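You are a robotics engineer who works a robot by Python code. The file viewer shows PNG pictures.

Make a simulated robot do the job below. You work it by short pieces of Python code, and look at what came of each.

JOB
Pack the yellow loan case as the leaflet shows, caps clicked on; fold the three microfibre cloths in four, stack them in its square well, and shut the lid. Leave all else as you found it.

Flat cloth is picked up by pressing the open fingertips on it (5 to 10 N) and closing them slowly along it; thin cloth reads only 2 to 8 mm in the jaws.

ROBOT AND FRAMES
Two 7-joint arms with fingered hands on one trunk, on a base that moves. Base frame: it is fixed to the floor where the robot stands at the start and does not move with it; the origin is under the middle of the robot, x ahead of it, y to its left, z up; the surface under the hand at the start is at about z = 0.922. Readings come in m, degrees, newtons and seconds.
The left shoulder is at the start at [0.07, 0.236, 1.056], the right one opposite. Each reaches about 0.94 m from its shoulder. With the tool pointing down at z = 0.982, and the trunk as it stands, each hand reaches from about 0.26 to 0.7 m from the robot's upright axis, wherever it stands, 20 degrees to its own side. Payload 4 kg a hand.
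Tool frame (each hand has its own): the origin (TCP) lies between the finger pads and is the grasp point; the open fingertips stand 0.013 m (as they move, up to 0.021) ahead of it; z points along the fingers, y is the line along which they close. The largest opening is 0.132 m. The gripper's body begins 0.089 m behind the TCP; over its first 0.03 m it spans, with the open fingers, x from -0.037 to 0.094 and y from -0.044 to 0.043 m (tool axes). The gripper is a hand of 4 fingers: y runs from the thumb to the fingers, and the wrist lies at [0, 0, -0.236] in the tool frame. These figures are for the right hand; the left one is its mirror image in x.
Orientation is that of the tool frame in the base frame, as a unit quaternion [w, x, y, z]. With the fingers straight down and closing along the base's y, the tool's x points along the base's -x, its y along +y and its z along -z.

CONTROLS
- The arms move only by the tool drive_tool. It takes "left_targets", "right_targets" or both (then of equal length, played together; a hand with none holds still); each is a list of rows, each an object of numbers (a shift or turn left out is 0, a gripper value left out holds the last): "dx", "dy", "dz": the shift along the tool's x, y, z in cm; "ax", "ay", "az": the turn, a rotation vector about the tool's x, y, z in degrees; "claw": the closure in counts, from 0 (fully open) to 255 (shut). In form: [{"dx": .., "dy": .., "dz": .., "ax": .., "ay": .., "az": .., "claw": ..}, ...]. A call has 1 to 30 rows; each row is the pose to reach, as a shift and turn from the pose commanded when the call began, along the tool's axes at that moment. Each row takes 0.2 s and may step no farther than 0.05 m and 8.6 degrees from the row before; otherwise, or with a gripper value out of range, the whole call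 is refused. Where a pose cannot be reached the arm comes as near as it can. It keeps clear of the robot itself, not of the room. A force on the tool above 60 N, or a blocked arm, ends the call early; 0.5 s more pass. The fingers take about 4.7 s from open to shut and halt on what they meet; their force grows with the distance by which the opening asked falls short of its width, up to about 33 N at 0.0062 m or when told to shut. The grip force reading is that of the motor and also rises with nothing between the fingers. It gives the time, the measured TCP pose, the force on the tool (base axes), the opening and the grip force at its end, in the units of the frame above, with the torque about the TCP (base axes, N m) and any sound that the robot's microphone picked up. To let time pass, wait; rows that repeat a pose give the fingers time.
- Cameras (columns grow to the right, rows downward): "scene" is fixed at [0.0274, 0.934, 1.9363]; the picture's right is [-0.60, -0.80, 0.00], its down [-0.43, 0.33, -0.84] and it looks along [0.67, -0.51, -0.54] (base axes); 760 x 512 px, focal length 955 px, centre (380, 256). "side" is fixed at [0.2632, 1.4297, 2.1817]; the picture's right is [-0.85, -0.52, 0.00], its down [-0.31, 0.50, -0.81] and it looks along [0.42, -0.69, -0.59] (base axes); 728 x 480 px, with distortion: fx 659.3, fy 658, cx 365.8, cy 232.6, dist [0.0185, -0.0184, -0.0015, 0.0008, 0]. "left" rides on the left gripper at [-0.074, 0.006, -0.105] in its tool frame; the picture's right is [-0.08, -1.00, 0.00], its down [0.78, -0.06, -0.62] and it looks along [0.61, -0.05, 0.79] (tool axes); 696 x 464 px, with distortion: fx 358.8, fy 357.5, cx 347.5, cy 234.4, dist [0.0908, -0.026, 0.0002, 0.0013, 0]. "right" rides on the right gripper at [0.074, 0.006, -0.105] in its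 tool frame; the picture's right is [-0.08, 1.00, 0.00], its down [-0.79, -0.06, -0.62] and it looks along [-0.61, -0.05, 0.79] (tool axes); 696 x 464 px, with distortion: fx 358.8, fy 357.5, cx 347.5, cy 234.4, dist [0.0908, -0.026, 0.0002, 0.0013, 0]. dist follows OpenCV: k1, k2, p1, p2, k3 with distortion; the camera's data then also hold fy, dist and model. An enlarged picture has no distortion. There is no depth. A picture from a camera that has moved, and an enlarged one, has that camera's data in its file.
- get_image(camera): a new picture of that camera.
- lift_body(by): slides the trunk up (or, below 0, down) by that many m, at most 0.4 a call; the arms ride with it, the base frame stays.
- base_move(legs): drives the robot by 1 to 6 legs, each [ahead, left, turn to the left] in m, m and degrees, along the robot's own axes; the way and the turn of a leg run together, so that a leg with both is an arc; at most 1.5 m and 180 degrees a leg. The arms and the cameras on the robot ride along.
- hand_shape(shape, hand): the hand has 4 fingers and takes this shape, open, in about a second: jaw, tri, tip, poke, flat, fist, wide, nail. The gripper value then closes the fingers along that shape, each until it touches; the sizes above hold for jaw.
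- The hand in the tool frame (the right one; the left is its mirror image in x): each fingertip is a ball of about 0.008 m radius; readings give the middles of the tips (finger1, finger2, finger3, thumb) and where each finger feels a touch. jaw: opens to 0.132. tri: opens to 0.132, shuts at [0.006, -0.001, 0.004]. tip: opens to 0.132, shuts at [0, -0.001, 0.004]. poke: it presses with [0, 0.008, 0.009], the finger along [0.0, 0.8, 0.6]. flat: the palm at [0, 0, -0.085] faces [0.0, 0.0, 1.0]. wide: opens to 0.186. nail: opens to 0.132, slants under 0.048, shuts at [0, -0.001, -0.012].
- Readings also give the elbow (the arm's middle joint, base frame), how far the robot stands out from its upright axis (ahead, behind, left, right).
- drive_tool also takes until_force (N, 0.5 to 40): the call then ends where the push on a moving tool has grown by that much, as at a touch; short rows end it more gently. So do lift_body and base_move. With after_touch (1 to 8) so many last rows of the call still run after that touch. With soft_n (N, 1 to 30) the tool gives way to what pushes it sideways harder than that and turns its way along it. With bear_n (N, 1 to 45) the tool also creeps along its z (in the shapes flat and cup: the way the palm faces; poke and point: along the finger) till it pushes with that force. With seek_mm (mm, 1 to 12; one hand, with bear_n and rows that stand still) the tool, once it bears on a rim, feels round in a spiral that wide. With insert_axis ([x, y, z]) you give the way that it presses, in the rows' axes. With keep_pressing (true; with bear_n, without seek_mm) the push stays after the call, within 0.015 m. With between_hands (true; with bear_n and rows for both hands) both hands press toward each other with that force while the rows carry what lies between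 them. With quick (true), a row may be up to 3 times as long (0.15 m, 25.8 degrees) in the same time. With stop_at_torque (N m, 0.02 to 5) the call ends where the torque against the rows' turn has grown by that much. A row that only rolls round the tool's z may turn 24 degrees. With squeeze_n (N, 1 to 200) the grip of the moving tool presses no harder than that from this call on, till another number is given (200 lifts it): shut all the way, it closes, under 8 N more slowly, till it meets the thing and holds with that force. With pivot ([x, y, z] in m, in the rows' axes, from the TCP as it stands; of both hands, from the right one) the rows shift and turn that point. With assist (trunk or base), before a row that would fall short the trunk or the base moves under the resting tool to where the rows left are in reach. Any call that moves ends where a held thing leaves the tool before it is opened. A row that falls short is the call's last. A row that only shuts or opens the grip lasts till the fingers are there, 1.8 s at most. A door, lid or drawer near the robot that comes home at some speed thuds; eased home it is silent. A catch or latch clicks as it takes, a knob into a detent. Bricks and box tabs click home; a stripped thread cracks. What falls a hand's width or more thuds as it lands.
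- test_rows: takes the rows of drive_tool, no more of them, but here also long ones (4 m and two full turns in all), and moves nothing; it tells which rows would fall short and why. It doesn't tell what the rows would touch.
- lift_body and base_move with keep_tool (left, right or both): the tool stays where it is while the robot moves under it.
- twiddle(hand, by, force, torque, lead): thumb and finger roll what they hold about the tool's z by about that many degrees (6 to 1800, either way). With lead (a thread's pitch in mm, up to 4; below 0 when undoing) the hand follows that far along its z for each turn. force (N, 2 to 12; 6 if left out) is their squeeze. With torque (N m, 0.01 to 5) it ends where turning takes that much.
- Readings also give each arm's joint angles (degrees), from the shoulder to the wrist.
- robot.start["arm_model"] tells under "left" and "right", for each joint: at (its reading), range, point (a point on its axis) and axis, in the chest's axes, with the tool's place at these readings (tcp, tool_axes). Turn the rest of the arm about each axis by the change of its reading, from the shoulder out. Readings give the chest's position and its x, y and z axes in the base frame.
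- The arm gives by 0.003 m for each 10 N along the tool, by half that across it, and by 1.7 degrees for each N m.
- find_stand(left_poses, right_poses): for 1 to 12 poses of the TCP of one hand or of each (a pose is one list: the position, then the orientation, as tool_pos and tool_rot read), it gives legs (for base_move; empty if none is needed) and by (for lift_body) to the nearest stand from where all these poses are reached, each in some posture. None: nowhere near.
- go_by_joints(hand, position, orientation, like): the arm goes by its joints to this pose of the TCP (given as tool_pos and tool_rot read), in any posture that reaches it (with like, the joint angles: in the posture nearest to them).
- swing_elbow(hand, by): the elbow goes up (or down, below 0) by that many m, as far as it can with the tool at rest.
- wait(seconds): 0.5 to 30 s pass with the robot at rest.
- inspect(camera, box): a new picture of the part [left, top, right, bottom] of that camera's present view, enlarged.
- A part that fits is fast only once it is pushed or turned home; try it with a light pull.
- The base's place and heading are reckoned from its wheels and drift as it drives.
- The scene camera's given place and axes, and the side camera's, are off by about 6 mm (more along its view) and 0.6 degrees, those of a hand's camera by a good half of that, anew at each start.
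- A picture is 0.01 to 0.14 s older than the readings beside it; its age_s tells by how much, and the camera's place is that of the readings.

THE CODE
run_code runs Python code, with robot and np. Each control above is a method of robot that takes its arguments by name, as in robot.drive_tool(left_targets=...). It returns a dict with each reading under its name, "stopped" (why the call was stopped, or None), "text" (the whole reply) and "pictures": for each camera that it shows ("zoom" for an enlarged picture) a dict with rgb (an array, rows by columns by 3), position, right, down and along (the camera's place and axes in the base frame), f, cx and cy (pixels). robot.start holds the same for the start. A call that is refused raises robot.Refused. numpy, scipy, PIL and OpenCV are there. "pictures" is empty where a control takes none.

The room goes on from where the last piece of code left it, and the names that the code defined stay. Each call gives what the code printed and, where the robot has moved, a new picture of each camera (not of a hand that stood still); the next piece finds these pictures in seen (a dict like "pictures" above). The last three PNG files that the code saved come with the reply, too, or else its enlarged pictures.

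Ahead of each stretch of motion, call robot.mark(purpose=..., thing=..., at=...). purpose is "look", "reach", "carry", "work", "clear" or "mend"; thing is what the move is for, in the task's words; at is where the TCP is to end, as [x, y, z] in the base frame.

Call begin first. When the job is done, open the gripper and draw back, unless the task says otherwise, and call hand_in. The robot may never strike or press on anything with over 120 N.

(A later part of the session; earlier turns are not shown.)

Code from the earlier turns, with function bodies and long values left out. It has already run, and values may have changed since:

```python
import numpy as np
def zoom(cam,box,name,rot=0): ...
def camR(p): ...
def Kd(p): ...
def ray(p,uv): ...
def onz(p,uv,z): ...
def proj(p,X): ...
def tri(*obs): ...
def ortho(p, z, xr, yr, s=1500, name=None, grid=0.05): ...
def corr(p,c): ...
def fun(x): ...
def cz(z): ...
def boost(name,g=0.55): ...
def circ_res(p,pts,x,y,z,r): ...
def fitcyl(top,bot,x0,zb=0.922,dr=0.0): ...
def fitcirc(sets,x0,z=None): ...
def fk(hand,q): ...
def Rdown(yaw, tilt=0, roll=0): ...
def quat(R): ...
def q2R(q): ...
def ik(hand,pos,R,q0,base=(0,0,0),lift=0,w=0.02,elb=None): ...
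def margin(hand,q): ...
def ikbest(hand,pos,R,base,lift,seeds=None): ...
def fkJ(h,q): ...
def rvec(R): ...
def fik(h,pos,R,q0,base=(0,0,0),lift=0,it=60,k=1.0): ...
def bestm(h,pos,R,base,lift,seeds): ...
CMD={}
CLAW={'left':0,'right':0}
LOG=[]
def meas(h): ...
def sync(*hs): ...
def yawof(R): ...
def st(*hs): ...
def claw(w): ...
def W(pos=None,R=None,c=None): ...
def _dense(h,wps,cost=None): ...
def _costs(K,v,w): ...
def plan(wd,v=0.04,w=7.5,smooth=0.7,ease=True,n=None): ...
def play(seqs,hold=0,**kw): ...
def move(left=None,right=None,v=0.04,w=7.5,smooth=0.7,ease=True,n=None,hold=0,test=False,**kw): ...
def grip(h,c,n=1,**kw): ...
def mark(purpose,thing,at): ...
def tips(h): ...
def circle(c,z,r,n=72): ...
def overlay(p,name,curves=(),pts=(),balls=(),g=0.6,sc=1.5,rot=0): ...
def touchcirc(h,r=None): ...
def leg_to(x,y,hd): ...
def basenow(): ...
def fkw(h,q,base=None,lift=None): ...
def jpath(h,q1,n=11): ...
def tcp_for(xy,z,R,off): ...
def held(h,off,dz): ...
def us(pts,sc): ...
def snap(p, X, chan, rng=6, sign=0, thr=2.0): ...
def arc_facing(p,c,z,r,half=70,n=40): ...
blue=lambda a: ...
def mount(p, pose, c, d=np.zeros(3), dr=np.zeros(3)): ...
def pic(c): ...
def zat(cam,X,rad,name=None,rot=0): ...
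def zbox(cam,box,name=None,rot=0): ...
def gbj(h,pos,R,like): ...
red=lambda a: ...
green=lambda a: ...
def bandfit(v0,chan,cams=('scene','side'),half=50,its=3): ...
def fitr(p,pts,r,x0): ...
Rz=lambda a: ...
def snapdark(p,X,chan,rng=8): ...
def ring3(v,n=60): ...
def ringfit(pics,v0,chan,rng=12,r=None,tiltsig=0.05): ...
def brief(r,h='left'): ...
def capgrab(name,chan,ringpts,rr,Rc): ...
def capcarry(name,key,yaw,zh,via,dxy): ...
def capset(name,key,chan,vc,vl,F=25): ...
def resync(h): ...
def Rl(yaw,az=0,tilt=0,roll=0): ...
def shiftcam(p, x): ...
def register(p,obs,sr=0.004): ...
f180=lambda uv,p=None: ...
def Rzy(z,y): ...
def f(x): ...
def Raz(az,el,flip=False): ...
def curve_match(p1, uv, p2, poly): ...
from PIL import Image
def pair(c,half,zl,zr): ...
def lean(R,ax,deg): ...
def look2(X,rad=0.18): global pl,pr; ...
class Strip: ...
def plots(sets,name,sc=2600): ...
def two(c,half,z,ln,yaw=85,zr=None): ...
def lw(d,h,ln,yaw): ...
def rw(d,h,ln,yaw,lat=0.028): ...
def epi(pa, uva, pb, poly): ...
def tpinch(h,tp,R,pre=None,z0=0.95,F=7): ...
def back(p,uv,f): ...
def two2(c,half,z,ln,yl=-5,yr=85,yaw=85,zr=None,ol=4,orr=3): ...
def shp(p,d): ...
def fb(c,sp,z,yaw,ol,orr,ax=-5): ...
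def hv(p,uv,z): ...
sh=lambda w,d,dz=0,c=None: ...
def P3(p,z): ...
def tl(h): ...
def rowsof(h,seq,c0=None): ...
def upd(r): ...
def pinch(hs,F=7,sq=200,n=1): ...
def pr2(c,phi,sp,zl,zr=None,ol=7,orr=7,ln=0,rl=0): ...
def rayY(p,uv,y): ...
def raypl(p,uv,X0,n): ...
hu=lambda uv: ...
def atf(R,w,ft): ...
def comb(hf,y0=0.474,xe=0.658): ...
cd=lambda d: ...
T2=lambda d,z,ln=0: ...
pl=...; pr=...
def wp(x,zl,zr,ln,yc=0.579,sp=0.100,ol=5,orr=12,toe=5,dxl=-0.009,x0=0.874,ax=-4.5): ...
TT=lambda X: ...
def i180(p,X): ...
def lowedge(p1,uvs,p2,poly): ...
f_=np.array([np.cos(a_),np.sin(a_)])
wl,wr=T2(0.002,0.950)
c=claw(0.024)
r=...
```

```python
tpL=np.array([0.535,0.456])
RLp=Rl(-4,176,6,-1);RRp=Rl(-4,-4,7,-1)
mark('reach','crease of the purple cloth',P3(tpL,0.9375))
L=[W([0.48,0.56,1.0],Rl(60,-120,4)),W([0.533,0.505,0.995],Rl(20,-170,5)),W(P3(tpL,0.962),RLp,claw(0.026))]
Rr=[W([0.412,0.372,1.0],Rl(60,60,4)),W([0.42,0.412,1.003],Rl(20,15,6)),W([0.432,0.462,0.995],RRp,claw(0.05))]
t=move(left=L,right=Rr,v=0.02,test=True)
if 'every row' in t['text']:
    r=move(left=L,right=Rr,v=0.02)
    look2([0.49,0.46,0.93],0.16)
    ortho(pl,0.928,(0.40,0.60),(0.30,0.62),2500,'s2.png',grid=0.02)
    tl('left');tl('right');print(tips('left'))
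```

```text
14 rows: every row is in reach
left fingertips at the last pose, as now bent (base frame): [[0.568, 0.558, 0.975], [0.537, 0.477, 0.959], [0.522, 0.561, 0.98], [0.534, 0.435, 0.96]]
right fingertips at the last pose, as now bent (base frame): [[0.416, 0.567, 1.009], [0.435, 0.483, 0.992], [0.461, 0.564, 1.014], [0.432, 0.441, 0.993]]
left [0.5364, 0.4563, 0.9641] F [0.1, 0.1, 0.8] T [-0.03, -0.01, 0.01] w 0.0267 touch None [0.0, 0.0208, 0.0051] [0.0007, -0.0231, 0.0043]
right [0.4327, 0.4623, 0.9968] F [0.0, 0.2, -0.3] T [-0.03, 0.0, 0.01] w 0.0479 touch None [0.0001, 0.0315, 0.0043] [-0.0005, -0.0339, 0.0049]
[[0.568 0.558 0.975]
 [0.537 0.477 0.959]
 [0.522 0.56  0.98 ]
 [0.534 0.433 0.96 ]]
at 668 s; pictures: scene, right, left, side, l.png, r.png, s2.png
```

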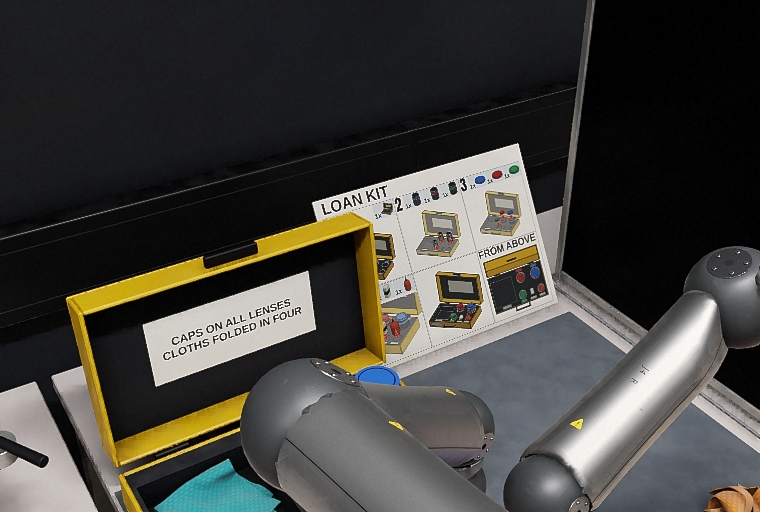

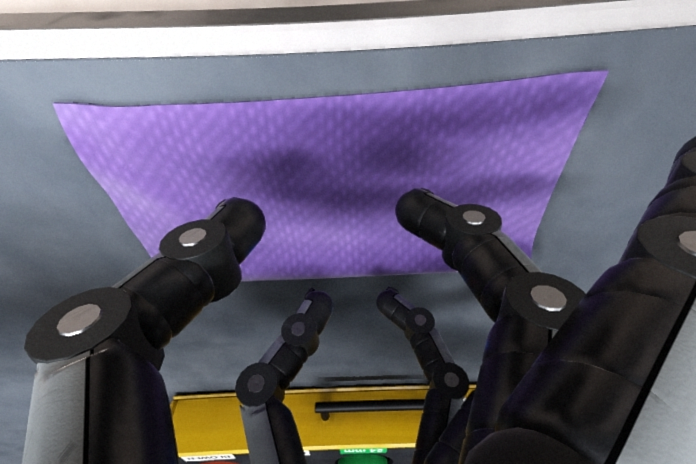

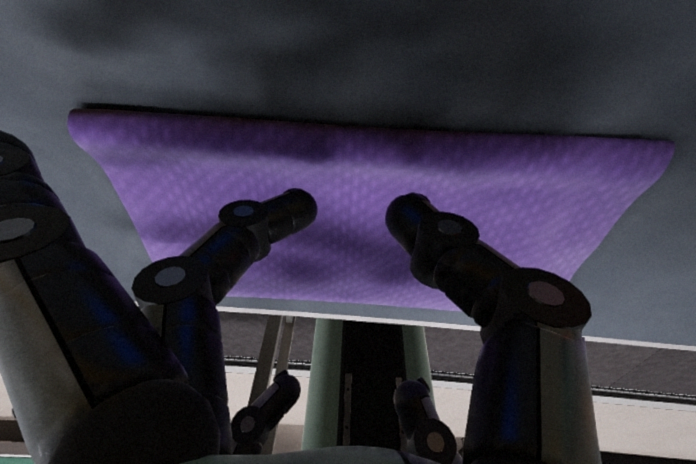

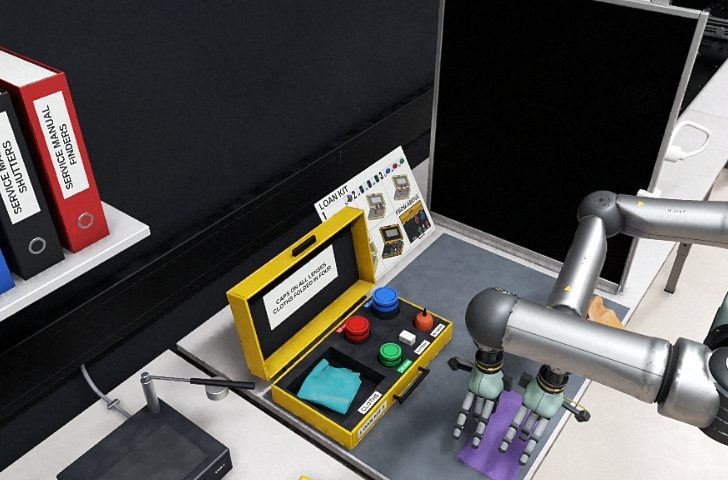

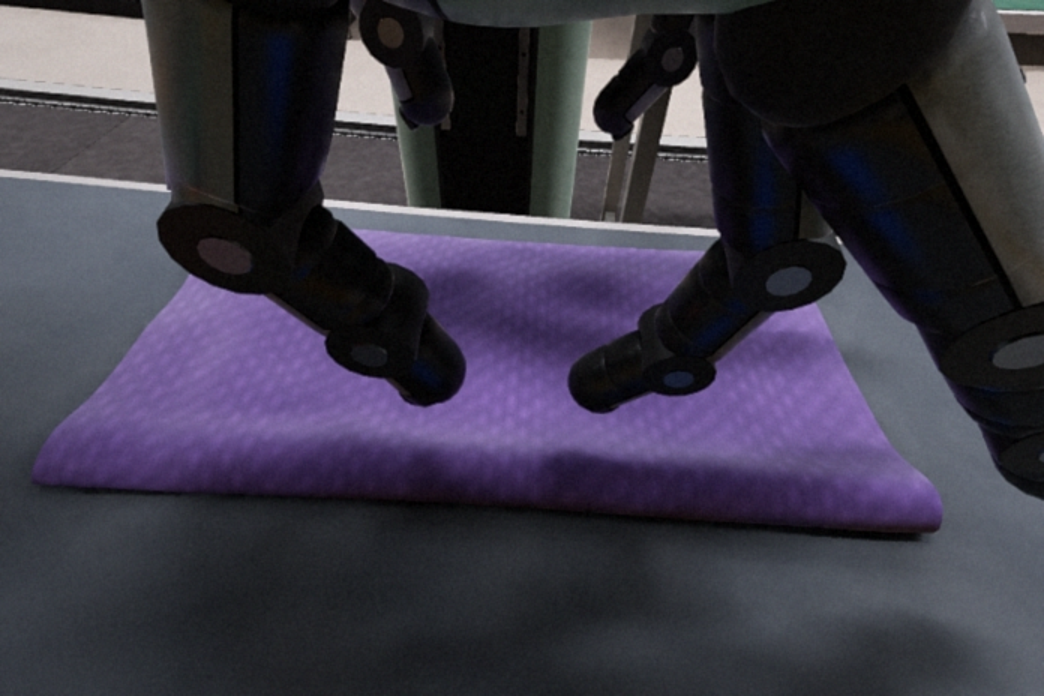

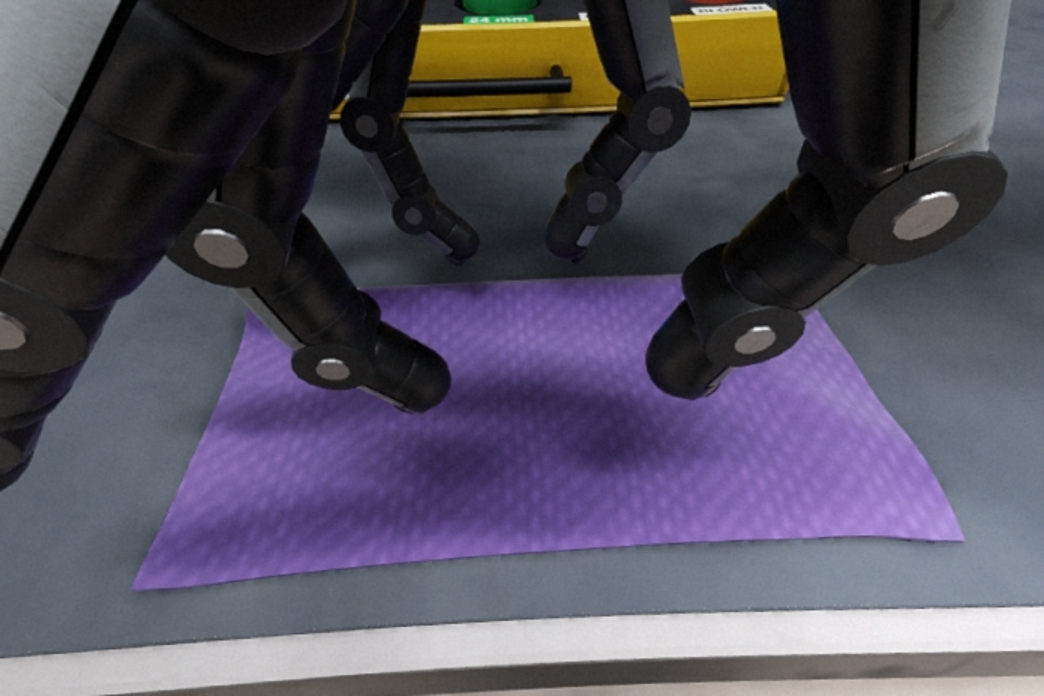

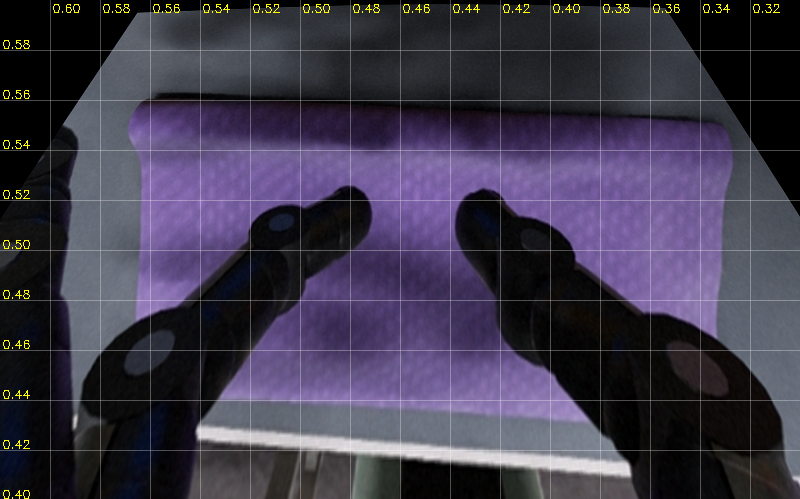

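```python
for z in (0.925,0.921):
    A=onz(pr,hu((133,589)),z);Bc=onz(pr,hu((965,541)),z);print('right cam near corners',A,Bc,np.linalg.norm(A-Bc),(A+Bc)/2)
    A=onz(pr,hu((247,316)),z+0.003);Bc=onz(pr,hu((820,310)),z+0.003);print('   sides',A,Bc,(A+Bc)/2, 'crease',onz(pr,hu((520,281)),z+0.011))
    A=onz(pl,hu((32,476)),z+0.005);Bc=onz(pl,hu((942,520)),z+0.005);print('left cam crease ends',A,Bc,np.linalg.norm(A-Bc),(A+Bc)/2,'mid',onz(pl,hu((500,503)),z+0.002))
print('left tips by right cam',onz(pr,hu((460,243)),0.959),onz(pr,hu((565,238)),0.960))
print((np.array([695,463])-proj(pl,tips('left')[[1,3]]))*1.5)
```

```text
right cam near corners [0.428 0.585 0.925] [0.406 0.34  0.925] 0.2459774385635476 [0.417 0.462 0.925]
   sides [0.544 0.577 0.928] [0.506 0.329 0.928] [0.525 0.453 0.928] crease [0.539 0.455 0.936]
left cam crease ends [0.55  0.332 0.93 ] [0.558 0.564 0.93 ] 0.23187882728066986 [0.554 0.448 0.93 ] mid [0.556 0.451 0.927]
right cam near corners [0.43  0.587 0.921] [0.408 0.336 0.921] 0.25194654128264315 [0.419 0.462 0.921]
   sides [0.549 0.58  0.924] [0.51  0.326 0.924] [0.53  0.453 0.924] crease [0.544 0.455 0.932]
left cam crease ends [0.548 0.329 0.926] [0.556 0.567 0.926] 0.23894246781851763 [0.552 0.448 0.926] mid [0.554 0.451 0.923]
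left tips by right cam [0.54  0.48  0.959] [0.534 0.436 0.96 ]
[[606.749 374.252]
 [433.406 358.929]]
at 668 s; pictures: none, as the robot has not moved
```

```python
tpL=np.array([0.5405,0.451])
r=move(left=[W(P3(tpL,0.950),RLp),W(P3(tpL,0.9375),RLp)],v=0.008)
tl('left')
mark('work','crease of the purple cloth',P3(tpL+f_*0.033,0.968))
r=pinch('left',F=7,n=2);tl('left')
p,R=CMD['left'];print(p)
zl=zat('left',P3(tpL,0.93),0.04,'a.png',180)
pm=meas('left')[0]
r=move(left=[W(pm+np.r_[f_*0.002,0.014],RLp),W(pm+np.r_[f_*0.033,0.032],RLp)],v=0.008)
tl('left')
look2([0.50,0.46,0.93],0.12)
```

```text
left [0.5417, 0.4513, 0.9389] F [0.2, -0.3, 1.0] T [0.06, 0.02, 0.01] w 0.0267 touch None [0.0, 0.0208, 0.0051] [0.0007, -0.0231, 0.0043]
left [0.5413, 0.4513, 0.9336] F [0.3, -0.7, 4.1] T [-0.01, 0.01, 0.01] w 0.0025 touch None [0.0004, -0.002, 0.0012] [0.0004, -0.0137, 0.0012]
[0.541 0.451 0.931]
STOPPED: stopped in row 4 (left hand): the held thing left the tool; the commanded pose is now the measured one
left [0.5456, 0.4514, 0.9483] F [0.2, 0.0, 1.1] T [0.01, -0.02, 0.01] w 0.0 touch None [-0.0011, 0.001, 0.0054] [-0.0004, -0.0153, 0.003]
at 674 s; pictures: scene, left, side, s2.png, l.png, r.png
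```

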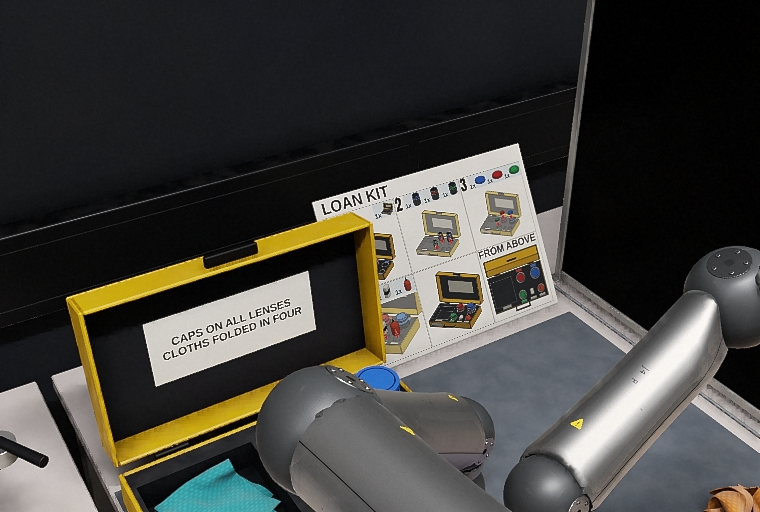

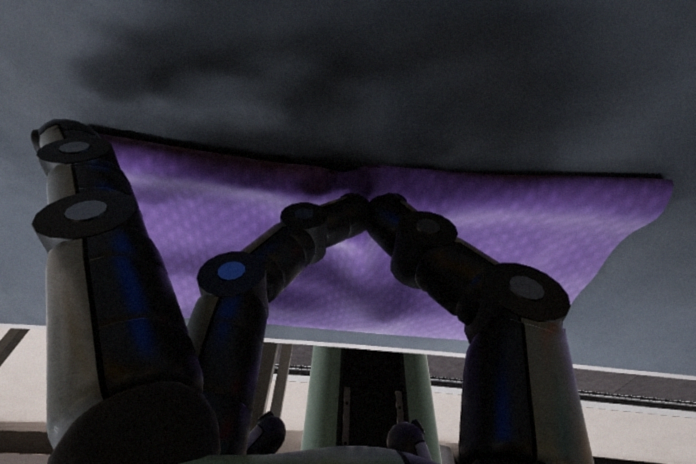

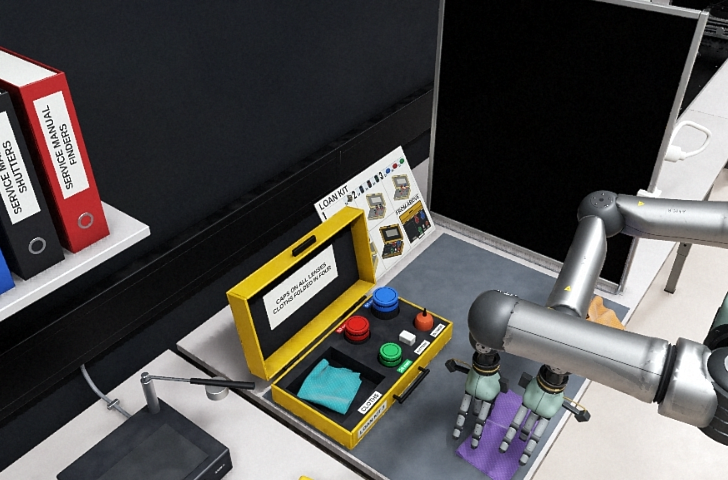

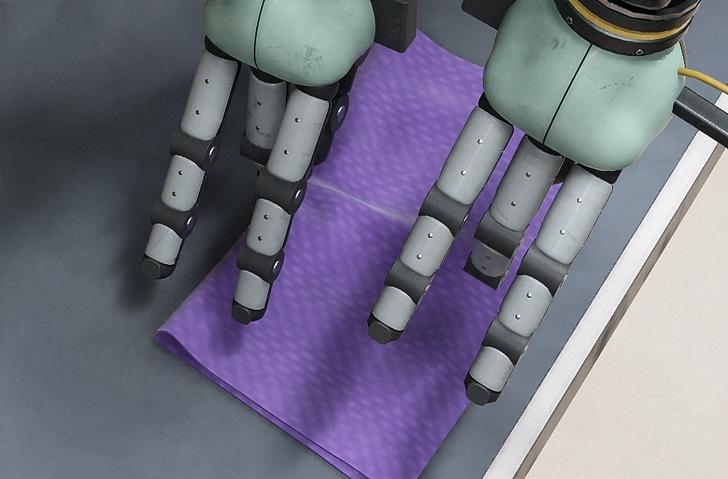

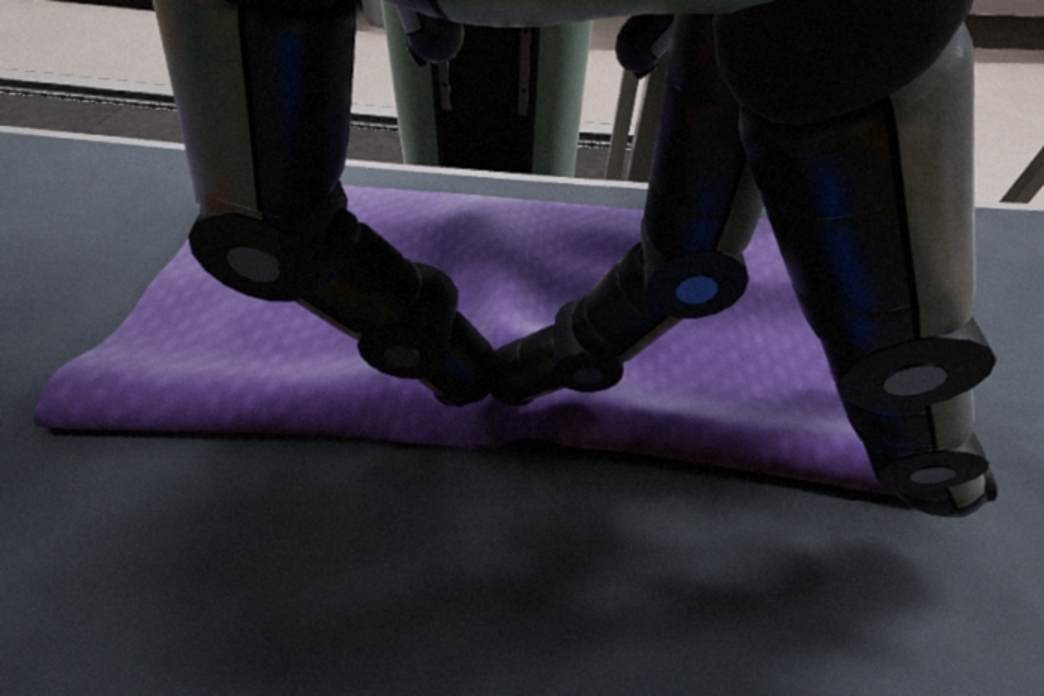

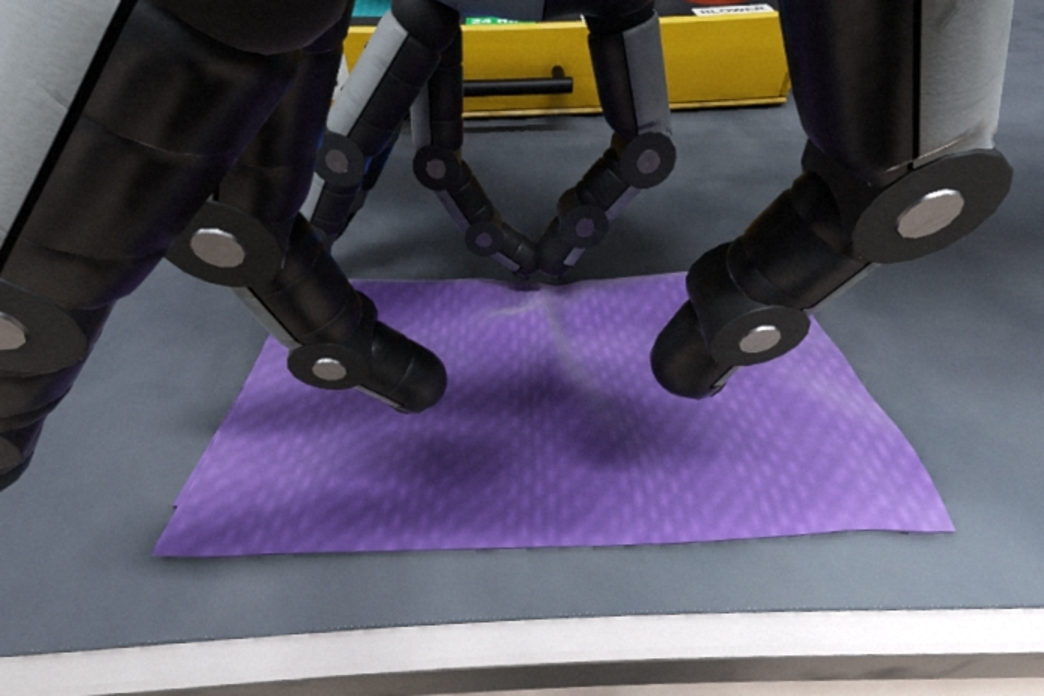

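View /tmp/a.png

```text
The path /tmp/a.png does not exist. Please provide a valid path.
```

```python
Image.fromarray(zl['rgb']).rotate(180).save('a.png')
ortho(pl,0.924,(0.40,0.60),(0.30,0.62),2500,'b.png',grid=0.02)
ortho(pr,0.925,(0.38,0.60),(0.30,0.62),2500,'c.png',grid=0.02)
for e in LOG[-400:]:
    pass
print(type(LOG),len(LOG), LOG[-1] if len(LOG) else None)
```

```text
<class 'list'> 244 {'stopped': 'stopped in row 4 (left hand): the held thing left the tool; the commanded pose is now the measured one', 'text': "clock: 673.8\nleft_tool_pos: [0.5456, 0.4514, 0.9483]\nleft_tool_rot: [-0.051, 0.038, 0.998, 0.013]\nleft_wrist_force: [0.2, 0.0, 1.1]\nleft_ft_torque: [0.01, -0.02, 0.01]\nleft_width: 0.0\nleft_gripper_force: 0.0\nleft_shape: tip\nleft_fingertips: [[-0.0237, 0.0938, -0.0046], [-0.0011, 0.001, 0.0054], [0.0227, 0.0966, -0.0074], [-0.0004, -0.0153, 0.003]]\nleft_joint angles: [88.9, 10.5, -128.6, 83.1, -54.0, 8.5, -104.4]\nleft_elbow: [0.4831, 0.6479, 1.4369]\nright_tool_pos: [0.4327, 0.4625, 0.997]\nright_tool_rot: [0.06, 0.032, 0.998, 0.008]\nright_wrist_force: [0.0, 0.2, -0.3]\nright_ft_torque: [-0.04, -0.01, 0.01]\nright_width: 0.049\nright_gripper_force: 0.0\nright_shape: tip\nright_fingertips: [[0.0234, 0.1032, -0.0138], [0.0001, 0.0315, 0.0043], [-0.023, 0.1032, -0.0128], [-0.0005, -0.0339, 0.0049]]\nright_joint angles: [81.8, -4.1, -110.4, 98.4, -71.6, -18.1, 99.6]\nright_elbow: [0.4281, 0.195, 1.4031]\nleft joints allow a turn about the tool's z of: [80.0, -290.0]\ntrunk travel left (down, up): [-0.942, -0.002]\nrobot x, y, heading: [0.0418, 0.4171, -6.3]\nstands out: [0.61, 0.29, 0.35, 0.3]\nchest position: [0.0463, 0.4201, 1.463]\nchest axes: [[0.9941, -0.108, -0.0038], [0.108, 0.9941, -0.0006], [0.0039, 0.0001, 1.0]]\nstopped in row 4 (left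 hand): the held thing left the tool; the commanded pose is now the measured one", 'clock': 673.8, 'left_tool_pos': [0.5456, 0.4514, 0.9483], 'left_tool_rot': [-0.051, 0.038, 0.998, 0.013], 'left_wrist_force': [0.2, 0.0, 1.1], 'left_ft_torque': [0.01, -0.02, 0.01], 'left_width': 0.0, 'left_gripper_force': 0.0, 'left_shape': 'tip', 'left_fingertips': [[-0.0237, 0.0938, -0.0046], [-0.0011, 0.001, 0.0054], [0.0227, 0.0966, -0.0074], [-0.0004, -0.0153, 0.003]], 'left_joint angles': [88.9, 10.5, -128.6, 83.1, -54.0, 8.5, -104.4], 'left_elbow': [0.4831, 0.6479, 1.4369], 'right_tool_pos': [0.4327, 0.4625, 0.997], 'right_tool_rot': [0.06, 0.032, 0.998, 0.008], 'right_wrist_force': [0.0, 0.2, -0.3], 'right_ft_torque': [-0.04, -0.01, 0.01], 'right_width': 0.049, 'right_gripper_force': 0.0, 'right_shape': 'tip', 'right_fingertips': [[0.0234, 0.1032, -0.0138], [0.0001, 0.0315, 0.0043], [-0.023, 0.1032, -0.0128], [-0.0005, -0.0339, 0.0049]], 'right_joint angles': [81.8, -4.1, -110.4, 98.4, -71.6, -18.1, 99.6], 'right_elbow': [0.4281, 0.195, 1.4031], "left joints allow a turn about the tool's z of": [80.0, -290.0], 'trunk travel left (down, up)': [-0.942, -0.002], 'robot x, y, heading': [0.0418, 0.4171, -6.3], 'stands out': [0.61, 0.29, 0.35, 0.3], 'chest position': [0.0463, 0.4201, 1.463], 'chest axes': [[0.9941, -0.108, -0.0038], [0.108, 0.9941, -0.0006], [0.0039, 0.0001, 1.0]], 'stopped in row 4 (left hand)': 'the held thing left the tool; the commanded pose is now the measured one'}
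at 674 s; pictures: a.png, b.png, c.png
```

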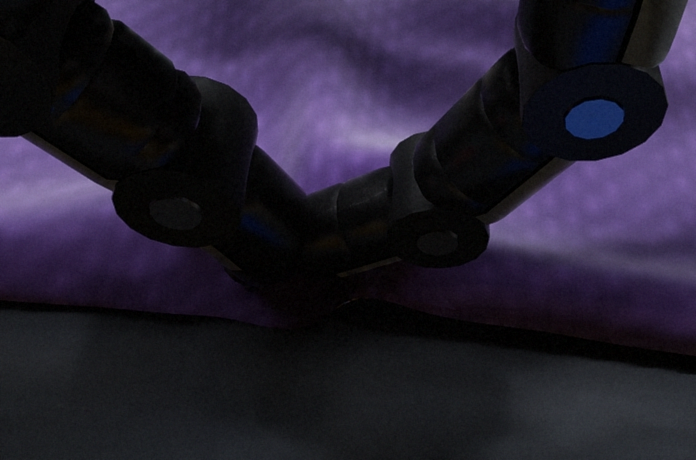

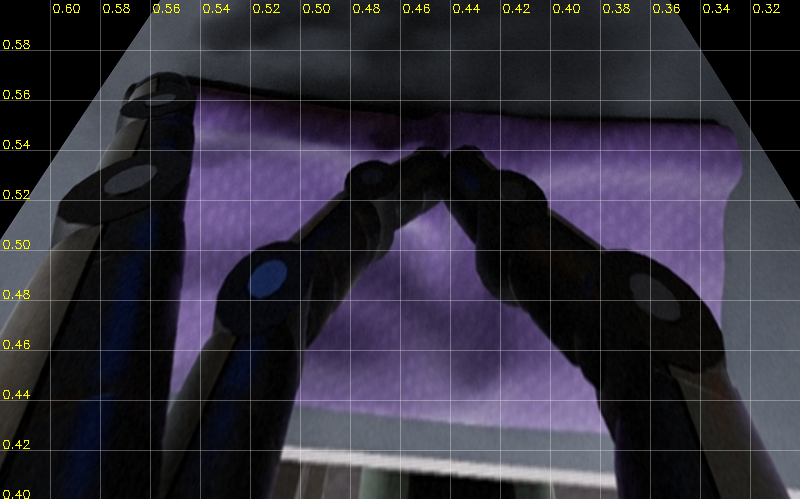

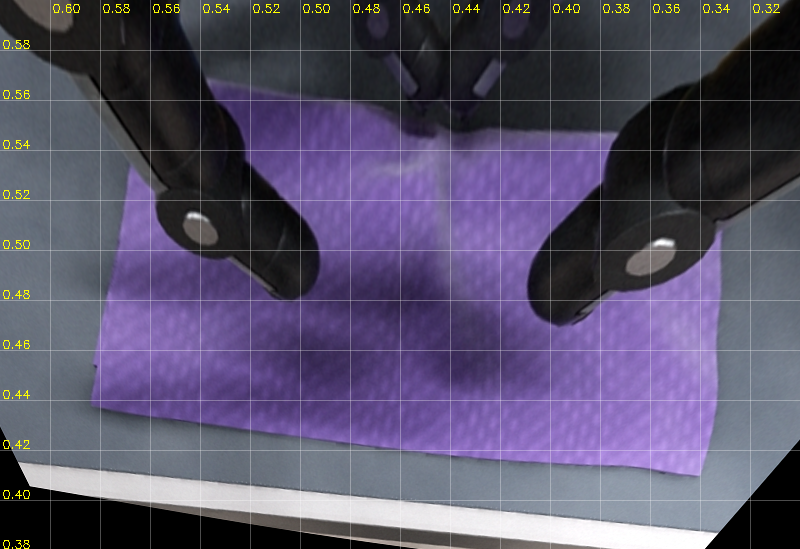

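```python
for e in LOG[-75:]:
    if 'left_tool_pos' in e and e['left_tool_pos'][2]<0.975:
        print(e['clock'],e['left_tool_pos'],e['left_wrist_force'],e['left_width'],e['left_gripper_force'],e['left_fingertips'][1],e['left_fingertips'][3],'| R',e['right_tool_pos'],e['right_width'],(e['stopped'] or '')[:40])
```

```text
456.2 [0.5453, 0.4629, 0.936] [0.3, 0.0, 1.0] 0.0 33.0 [-0.0001, 0.0053, 0.0055] [0.0, -0.0049, 0.0017] | R [0.4355, 0.474, 0.9391] 0.0466 
458.0 [0.5455, 0.4636, 0.9361] [0.3, 0.3, 1.1] 0.0 32.8 [-0.0001, 0.0053, 0.0055] [0.0, -0.0049, 0.0017] | R [0.4411, 0.4879, 0.9405] 0.0421 
462.9 [0.5452, 0.4633, 0.9362] [0.3, 0.4, 1.1] 0.0 33.4 [-0.0001, 0.0053, 0.0055] [0.0, -0.0049, 0.0017] | R [0.4417, 0.4877, 0.9355] 0.0078 
464.0 [0.5455, 0.4635, 0.9363] [0.2, 0.0, 0.7] 0.0 33.1 [-0.0001, 0.0053, 0.0055] [0.0, -0.0049, 0.0017] | R [0.4423, 0.485, 0.9484] 0.0045 stopped in row 4 (right hand): the held 
466.9 [0.5811, 0.4603, 0.9613] [0.3, 0.1, 1.0] 0.003 11.4 [0.0, 0.0071, 0.0065] [-0.0005, -0.0142, 0.0031] | R [0.4452, 0.4784, 0.995] 0.05 
469.6 [0.5443, 0.4621, 0.9396] [0.3, 0.1, 0.9] 0.0248 0.0 [0.0007, 0.0209, 0.0064] [-0.0004, -0.0229, 0.0044] | R [0.4451, 0.4785, 0.9948] 0.0588 
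472.5 [0.5437, 0.4616, 0.9339] [-0.2, -0.8, 5.6] 0.006 33.2 [-0.0006, 0.001, 0.0029] [-0.0002, -0.0154, 0.0025] | R [0.4447, 0.4783, 0.9951] 0.0588 
474.5 [0.5772, 0.4595, 0.9655] [0.0, -0.3, 0.6] 0.006 33.1 [-0.0006, 0.001, 0.0029] [-0.0002, -0.0154, 0.0025] | R [0.4451, 0.4786, 0.9949] 0.0588 
476.4 [0.5771, 0.4597, 0.9654] [0.2, 0.0, 0.7] 0.006 33.0 [-0.0006, 0.001, 0.0029] [-0.0002, -0.0154, 0.0025] | R [0.4606, 0.4823, 0.9427] 0.0361 
478.9 [0.5771, 0.4598, 0.9654] [0.2, 0.0, 0.8] 0.006 33.0 [-0.0006, 0.001, 0.0029] [-0.0002, -0.0154, 0.0025] | R [0.4607, 0.4822, 0.943] 0.0 
492.5 [0.6043, 0.5111, 0.9709] [-0.1, -1.1, 0.8] 0.0058 32.8 [-0.0006, 0.001, 0.0029] [-0.0002, -0.0154, 0.0025] | R [0.5941, 0.3924, 0.9625] 0.0 
493.5 [0.6048, 0.5115, 0.9707] [0.2, 0.0, 0.7] 0.0299 0.1 [0.0002, 0.0222, 0.0048] [0.0001, -0.0248, 0.003] | R [0.5944, 0.3924, 0.9627] 0.0 
561.1 [0.6669, 0.5568, 0.9627] [0.0, -0.5, 0.9] 0.0 32.7 [-0.0009, 0.0087, 0.0059] [-0.0001, -0.007, 0.0042] | R [0.6481, 0.3464, 0.9619] 0.0 
566.0 [0.4521, 0.5683, 0.9531] [0.1, 0.0, 1.1] 0.0 33.3 [-0.0009, 0.0087, 0.0059] [-0.0001, -0.007, 0.0042] | R [0.4391, 0.358, 0.9512] 0.0 
567.0 [0.4518, 0.5695, 0.9533] [0.3, -0.2, 0.9] 0.0 32.7 [-0.0009, 0.0087, 0.0059] [-0.0001, -0.007, 0.0042] | R [0.4315, 0.3541, 0.9518] 0.0 
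568.3 [0.4517, 0.5695, 0.9534] [0.4, 0.0, 1.0] 0.0246 0.0 [0.0003, 0.02, 0.005] [-0.0002, -0.0217, 0.0035] | R [0.4315, 0.354, 0.9519] 0.0248 
572.6 [0.5421, 0.4577, 0.9636] [-0.1, 0.3, 1.2] 0.0253 0.0 [0.0003, 0.02, 0.005] [-0.0004, -0.0227, 0.0025] | R [0.4317, 0.462, 0.9947] 0.0522 
573.9 [0.5412, 0.4501, 0.9387] [0.2, 0.1, 1.4] 0.0253 0.0 [0.0003, 0.02, 0.005] [-0.0004, -0.0227, 0.0025] | R [0.4318, 0.4616, 0.9946] 0.0531 
576.8 [0.5407, 0.449, 0.9342] [-0.2, -1.1, 5.6] 0.0055 33.5 [-0.0003, -0.0007, 0.0036] [-0.0001, -0.0169, 0.0017] | R [0.4314, 0.4617, 0.9948] 0.0531 
579.0 [0.5735, 0.4479, 0.9678] [0.0, 0.0, 1.3] 0.0055 33.4 [-0.0003, -0.0007, 0.0036] [-0.0001, -0.0169, 0.0017] | R [0.4318, 0.4619, 0.9945] 0.0531 
580.8 [0.5735, 0.448, 0.9678] [0.1, 0.0, 1.0] 0.0055 33.0 [-0.0003, -0.0007, 0.0036] [-0.0001, -0.0169, 0.0017] | R [0.4725, 0.4478, 0.9436] 0.0508 
583.7 [0.5735, 0.448, 0.9678] [0.2, -0.1, 1.2] 0.0055 32.9 [-0.0003, -0.0007, 0.0036] [-0.0001, -0.0169, 0.0017] | R [0.4722, 0.4478, 0.9438] 0.0 
653.3 [0.6677, 0.5562, 0.963] [0.1, 0.1, 1.2] 0.0 32.8 [-0.0007, 0.0084, 0.0068] [0.0004, -0.008, 0.0049] | R [0.6503, 0.3455, 0.964] 0.0 
658.5 [0.4531, 0.5702, 0.9537] [0.1, -0.5, 1.0] 0.0 33.0 [-0.0007, 0.0084, 0.0068] [0.0004, -0.008, 0.0049] | R [0.4394, 0.3579, 0.9535] 0.0 
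659.6 [0.4649, 0.5701, 0.9506] [0.1, -0.3, 0.9] 0.0 33.6 [-0.0007, 0.0084, 0.0068] [0.0004, -0.008, 0.0049] | R [0.4442, 0.3577, 0.9517] 0.0 
660.7 [0.4511, 0.5712, 0.9511] [0.5, -0.5, 0.8] 0.0 32.8 [-0.0007, 0.0084, 0.0068] [0.0004, -0.008, 0.0049] | R [0.4377, 0.3585, 0.9517] 0.0 
662.1 [0.4512, 0.5713, 0.9511] [0.4, 0.0, 1.1] 0.0253 0.0 [-0.0002, 0.0197, 0.0051] [0.0002, -0.0213, 0.0033] | R [0.4377, 0.3585, 0.9517] 0.025 
667.9 [0.5364, 0.4563, 0.9641] [0.1, 0.1, 0.8] 0.0267 0.0 [0.0, 0.0208, 0.0051] [0.0007, -0.0231, 0.0043] | R [0.4327, 0.4623, 0.9968] 0.0479 
669.2 [0.5417, 0.4513, 0.9389] [0.2, -0.3, 1.0] 0.0267 0.1 [0.0, 0.0208, 0.0051] [0.0007, -0.0231, 0.0043] | R [0.4329, 0.4625, 0.9968] 0.049 
672.5 [0.5413, 0.4513, 0.9336] [0.3, -0.7, 4.1] 0.0025 32.7 [0.0004, -0.002, 0.0012] [0.0004, -0.0137, 0.0012] | R [0.4327, 0.4623, 0.997] 0.049 
673.8 [0.5456, 0.4514, 0.9483] [0.2, 0.0, 1.1] 0.0 0.0 [-0.0011, 0.001, 0.0054] [-0.0004, -0.0153, 0.003] | R [0.4327, 0.4625, 0.997] 0.049 stopped in row 4 (left hand): the held t
at 674 s; pictures: none, as the robot has not moved
```

```python
mark('mend','crease of the purple cloth',[0.545,0.448,0.9375])
sync('left')
tpL=np.array([0.5445,0.448])
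c=claw(0.033)
r=move(left=[W(P3(tpL,0.953),RLp,c)],v=0.008,n=2)
r=grip('left',c)
r=move(left=[W(P3(tpL,0.9375),RLp)],v=0.007)
tl('left')
zl0=zat('left',P3(tpL,0.93),0.04,'a.png',180)
r=pinch('left',F=8,n=2);tl('left')
zl=zat('left',P3(tpL,0.93),0.04,'b.png',180)
zr=zat('right',P3(tpL,0.93),0.04,'c.png',180)
```

```text
left [0.5443, 0.4485, 0.9401] F [-0.1, -0.3, 1.2] T [0.04, -0.05, 0.0] w 0.0315 touch None [0.0, 0.024, 0.0051] [-0.0003, -0.0262, 0.0043]
left [0.544, 0.4473, 0.9347] F [0.1, -0.6, 4.8] T [-0.05, 0.06, 0.01] w 0.0057 touch None [0.0008, -0.0022, 0.0042] [-0.0003, -0.0186, 0.0014]
at 679 s; pictures: scene, left, side, a.png, b.png, c.png
```

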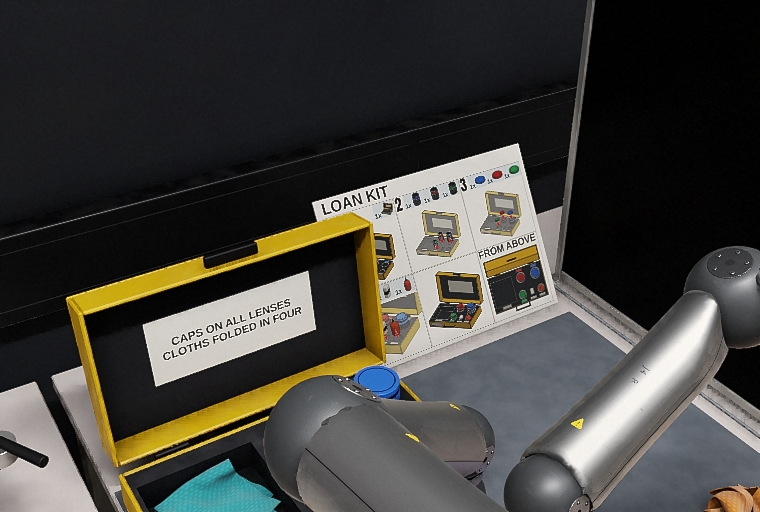

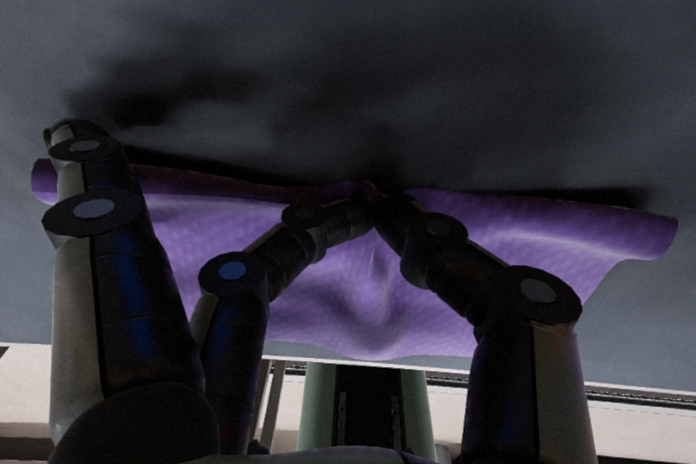

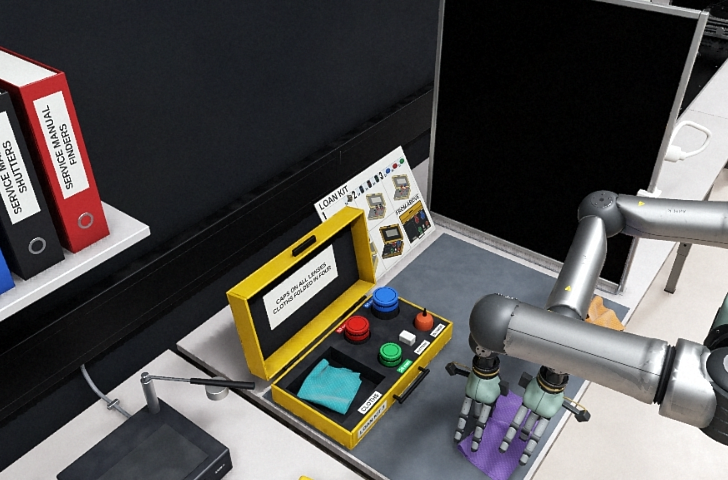

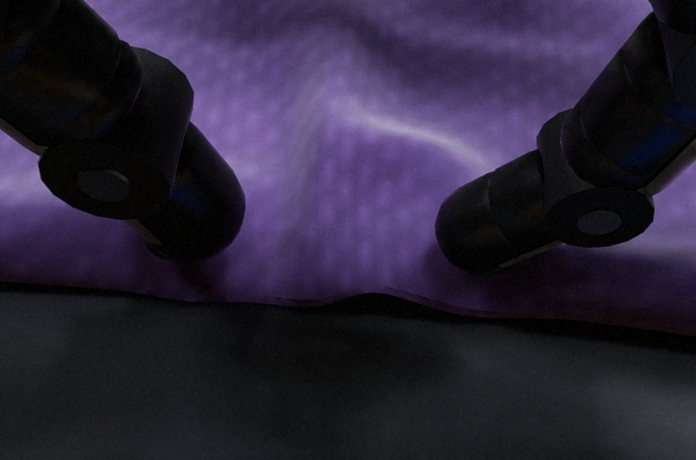

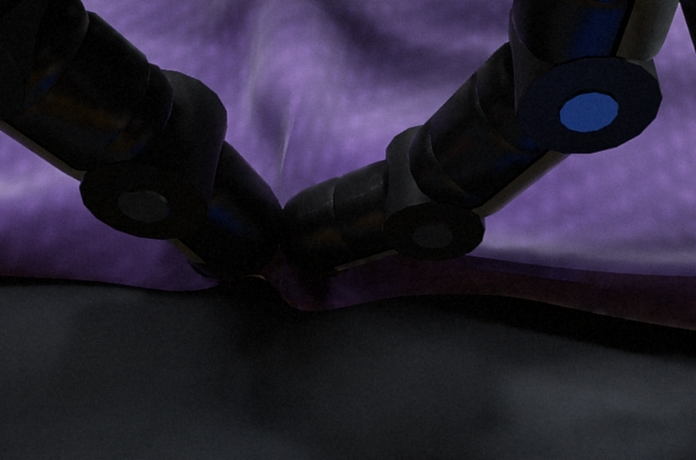

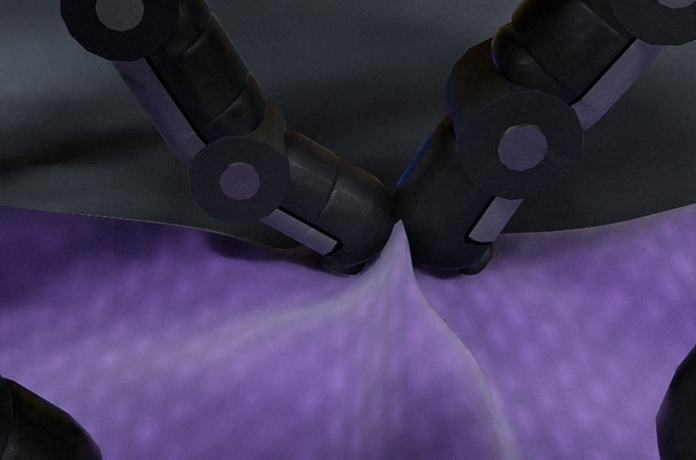

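```python
pm=meas('left')[0]
mark('work','crease of the purple cloth',pm+np.r_[f_*0.033,0.032])
r=move(left=[W(pm+np.r_[f_*0.002,0.014],RLp),W(pm+np.r_[f_*0.033,0.032],RLp)],v=0.008)
tl('left')
look2([0.50,0.46,0.93],0.12)
zr=zat('right',[0.47,0.455,0.94],0.06,'l.png',180)
```

```text
left [0.5773, 0.4466, 0.9674] F [-0.2, 0.0, 0.8] T [0.0, -0.05, 0.01] w 0.0057 touch None [0.0008, -0.0022, 0.0042] [-0.0003, -0.0186, 0.0014]
at 682 s; pictures: scene, left, side, s2.png, r.png, l.png
```

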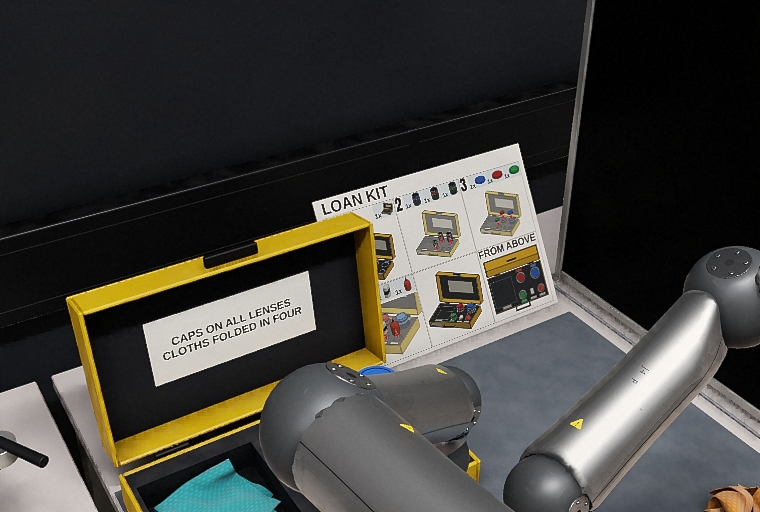

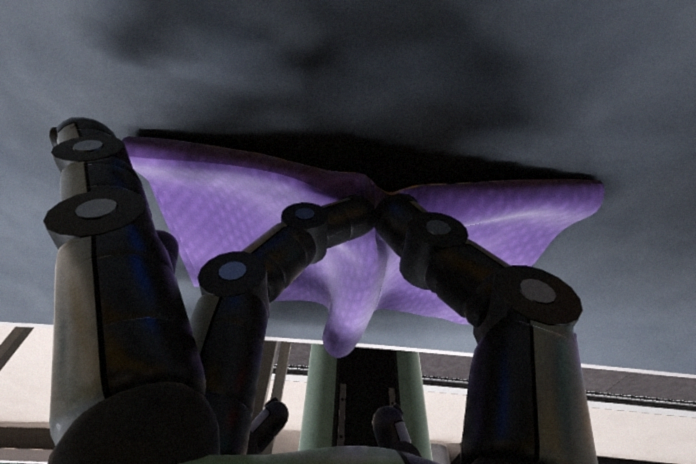

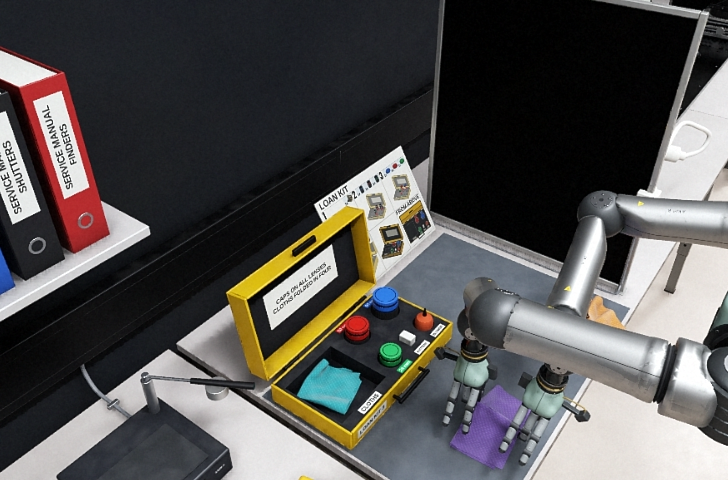

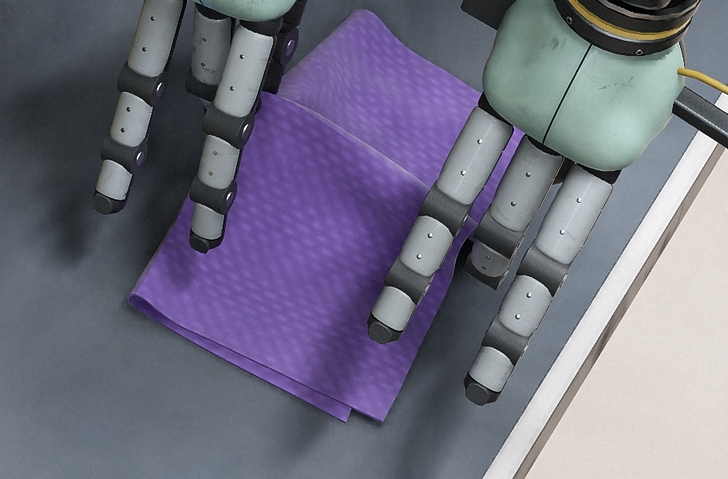

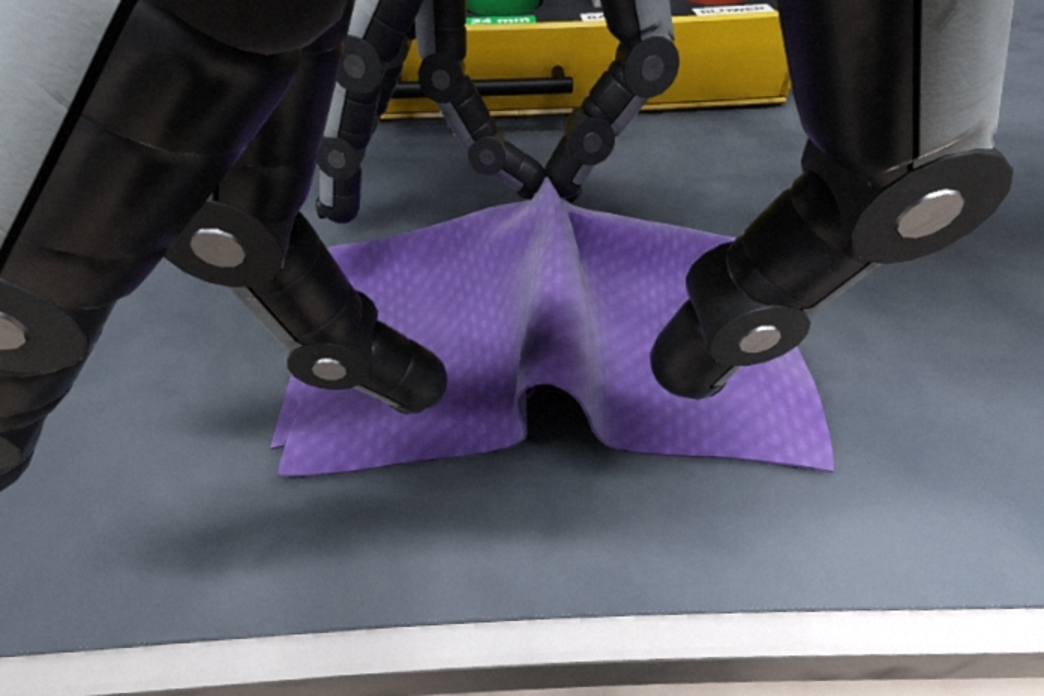

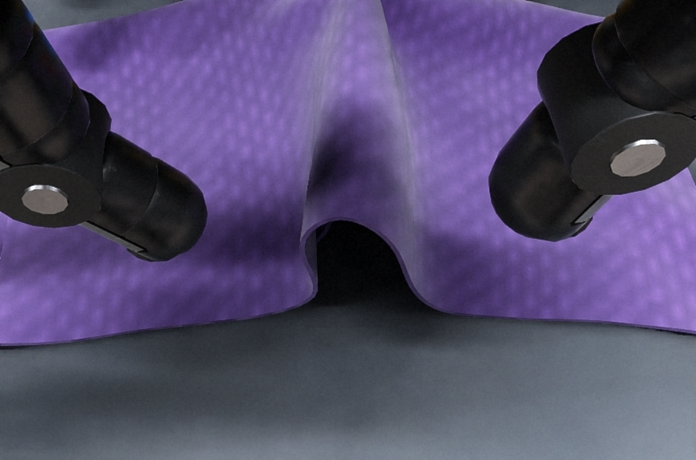

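```python
T,res=tri((zr,f180((343,218))),(pl,(339,357)));print('top',T,res)
for z in (0.95,0.955,0.96):print(z,onz(zr,f180((343,218)),z),onz(pl,(339,357),z))
FL=onz(pr,hu((278,476)),0.925);FR=onz(pr,hu((834,470)),0.925);bl=onz(zr,f180((300,310)),0.926);br=onz(zr,f180((440,313)),0.926);BL=onz(pr,hu((271,446)),0.924)
print(FL,bl,br,FR,BL,np.linalg.norm(FL-bl),np.linalg.norm(FR-br))
z2=zat('right',[0.465,0.45,0.94],0.022,'a.png',180)
im=np.array(Image.open('a.png')).astype(float);Image.fromarray(np.clip(255*(im/255)**0.5,0,255).astype(np.uint8)).save('a.png')
```

```text
top [0.46  0.454 0.958] [0.004 0.004]
0.95 [0.466 0.457 0.95 ] [0.444 0.451 0.95 ]
0.955 [0.462 0.458 0.955] [0.454 0.451 0.955]
0.96 [0.458 0.458 0.96 ] [0.463 0.451 0.96 ]
[0.46  0.551 0.925] [0.457 0.47  0.926] [0.451 0.434 0.926] [0.434 0.364 0.925] [0.474 0.556 0.924] 0.0816524483656046 0.07252967923823711
at 682 s; pictures: a.png
```

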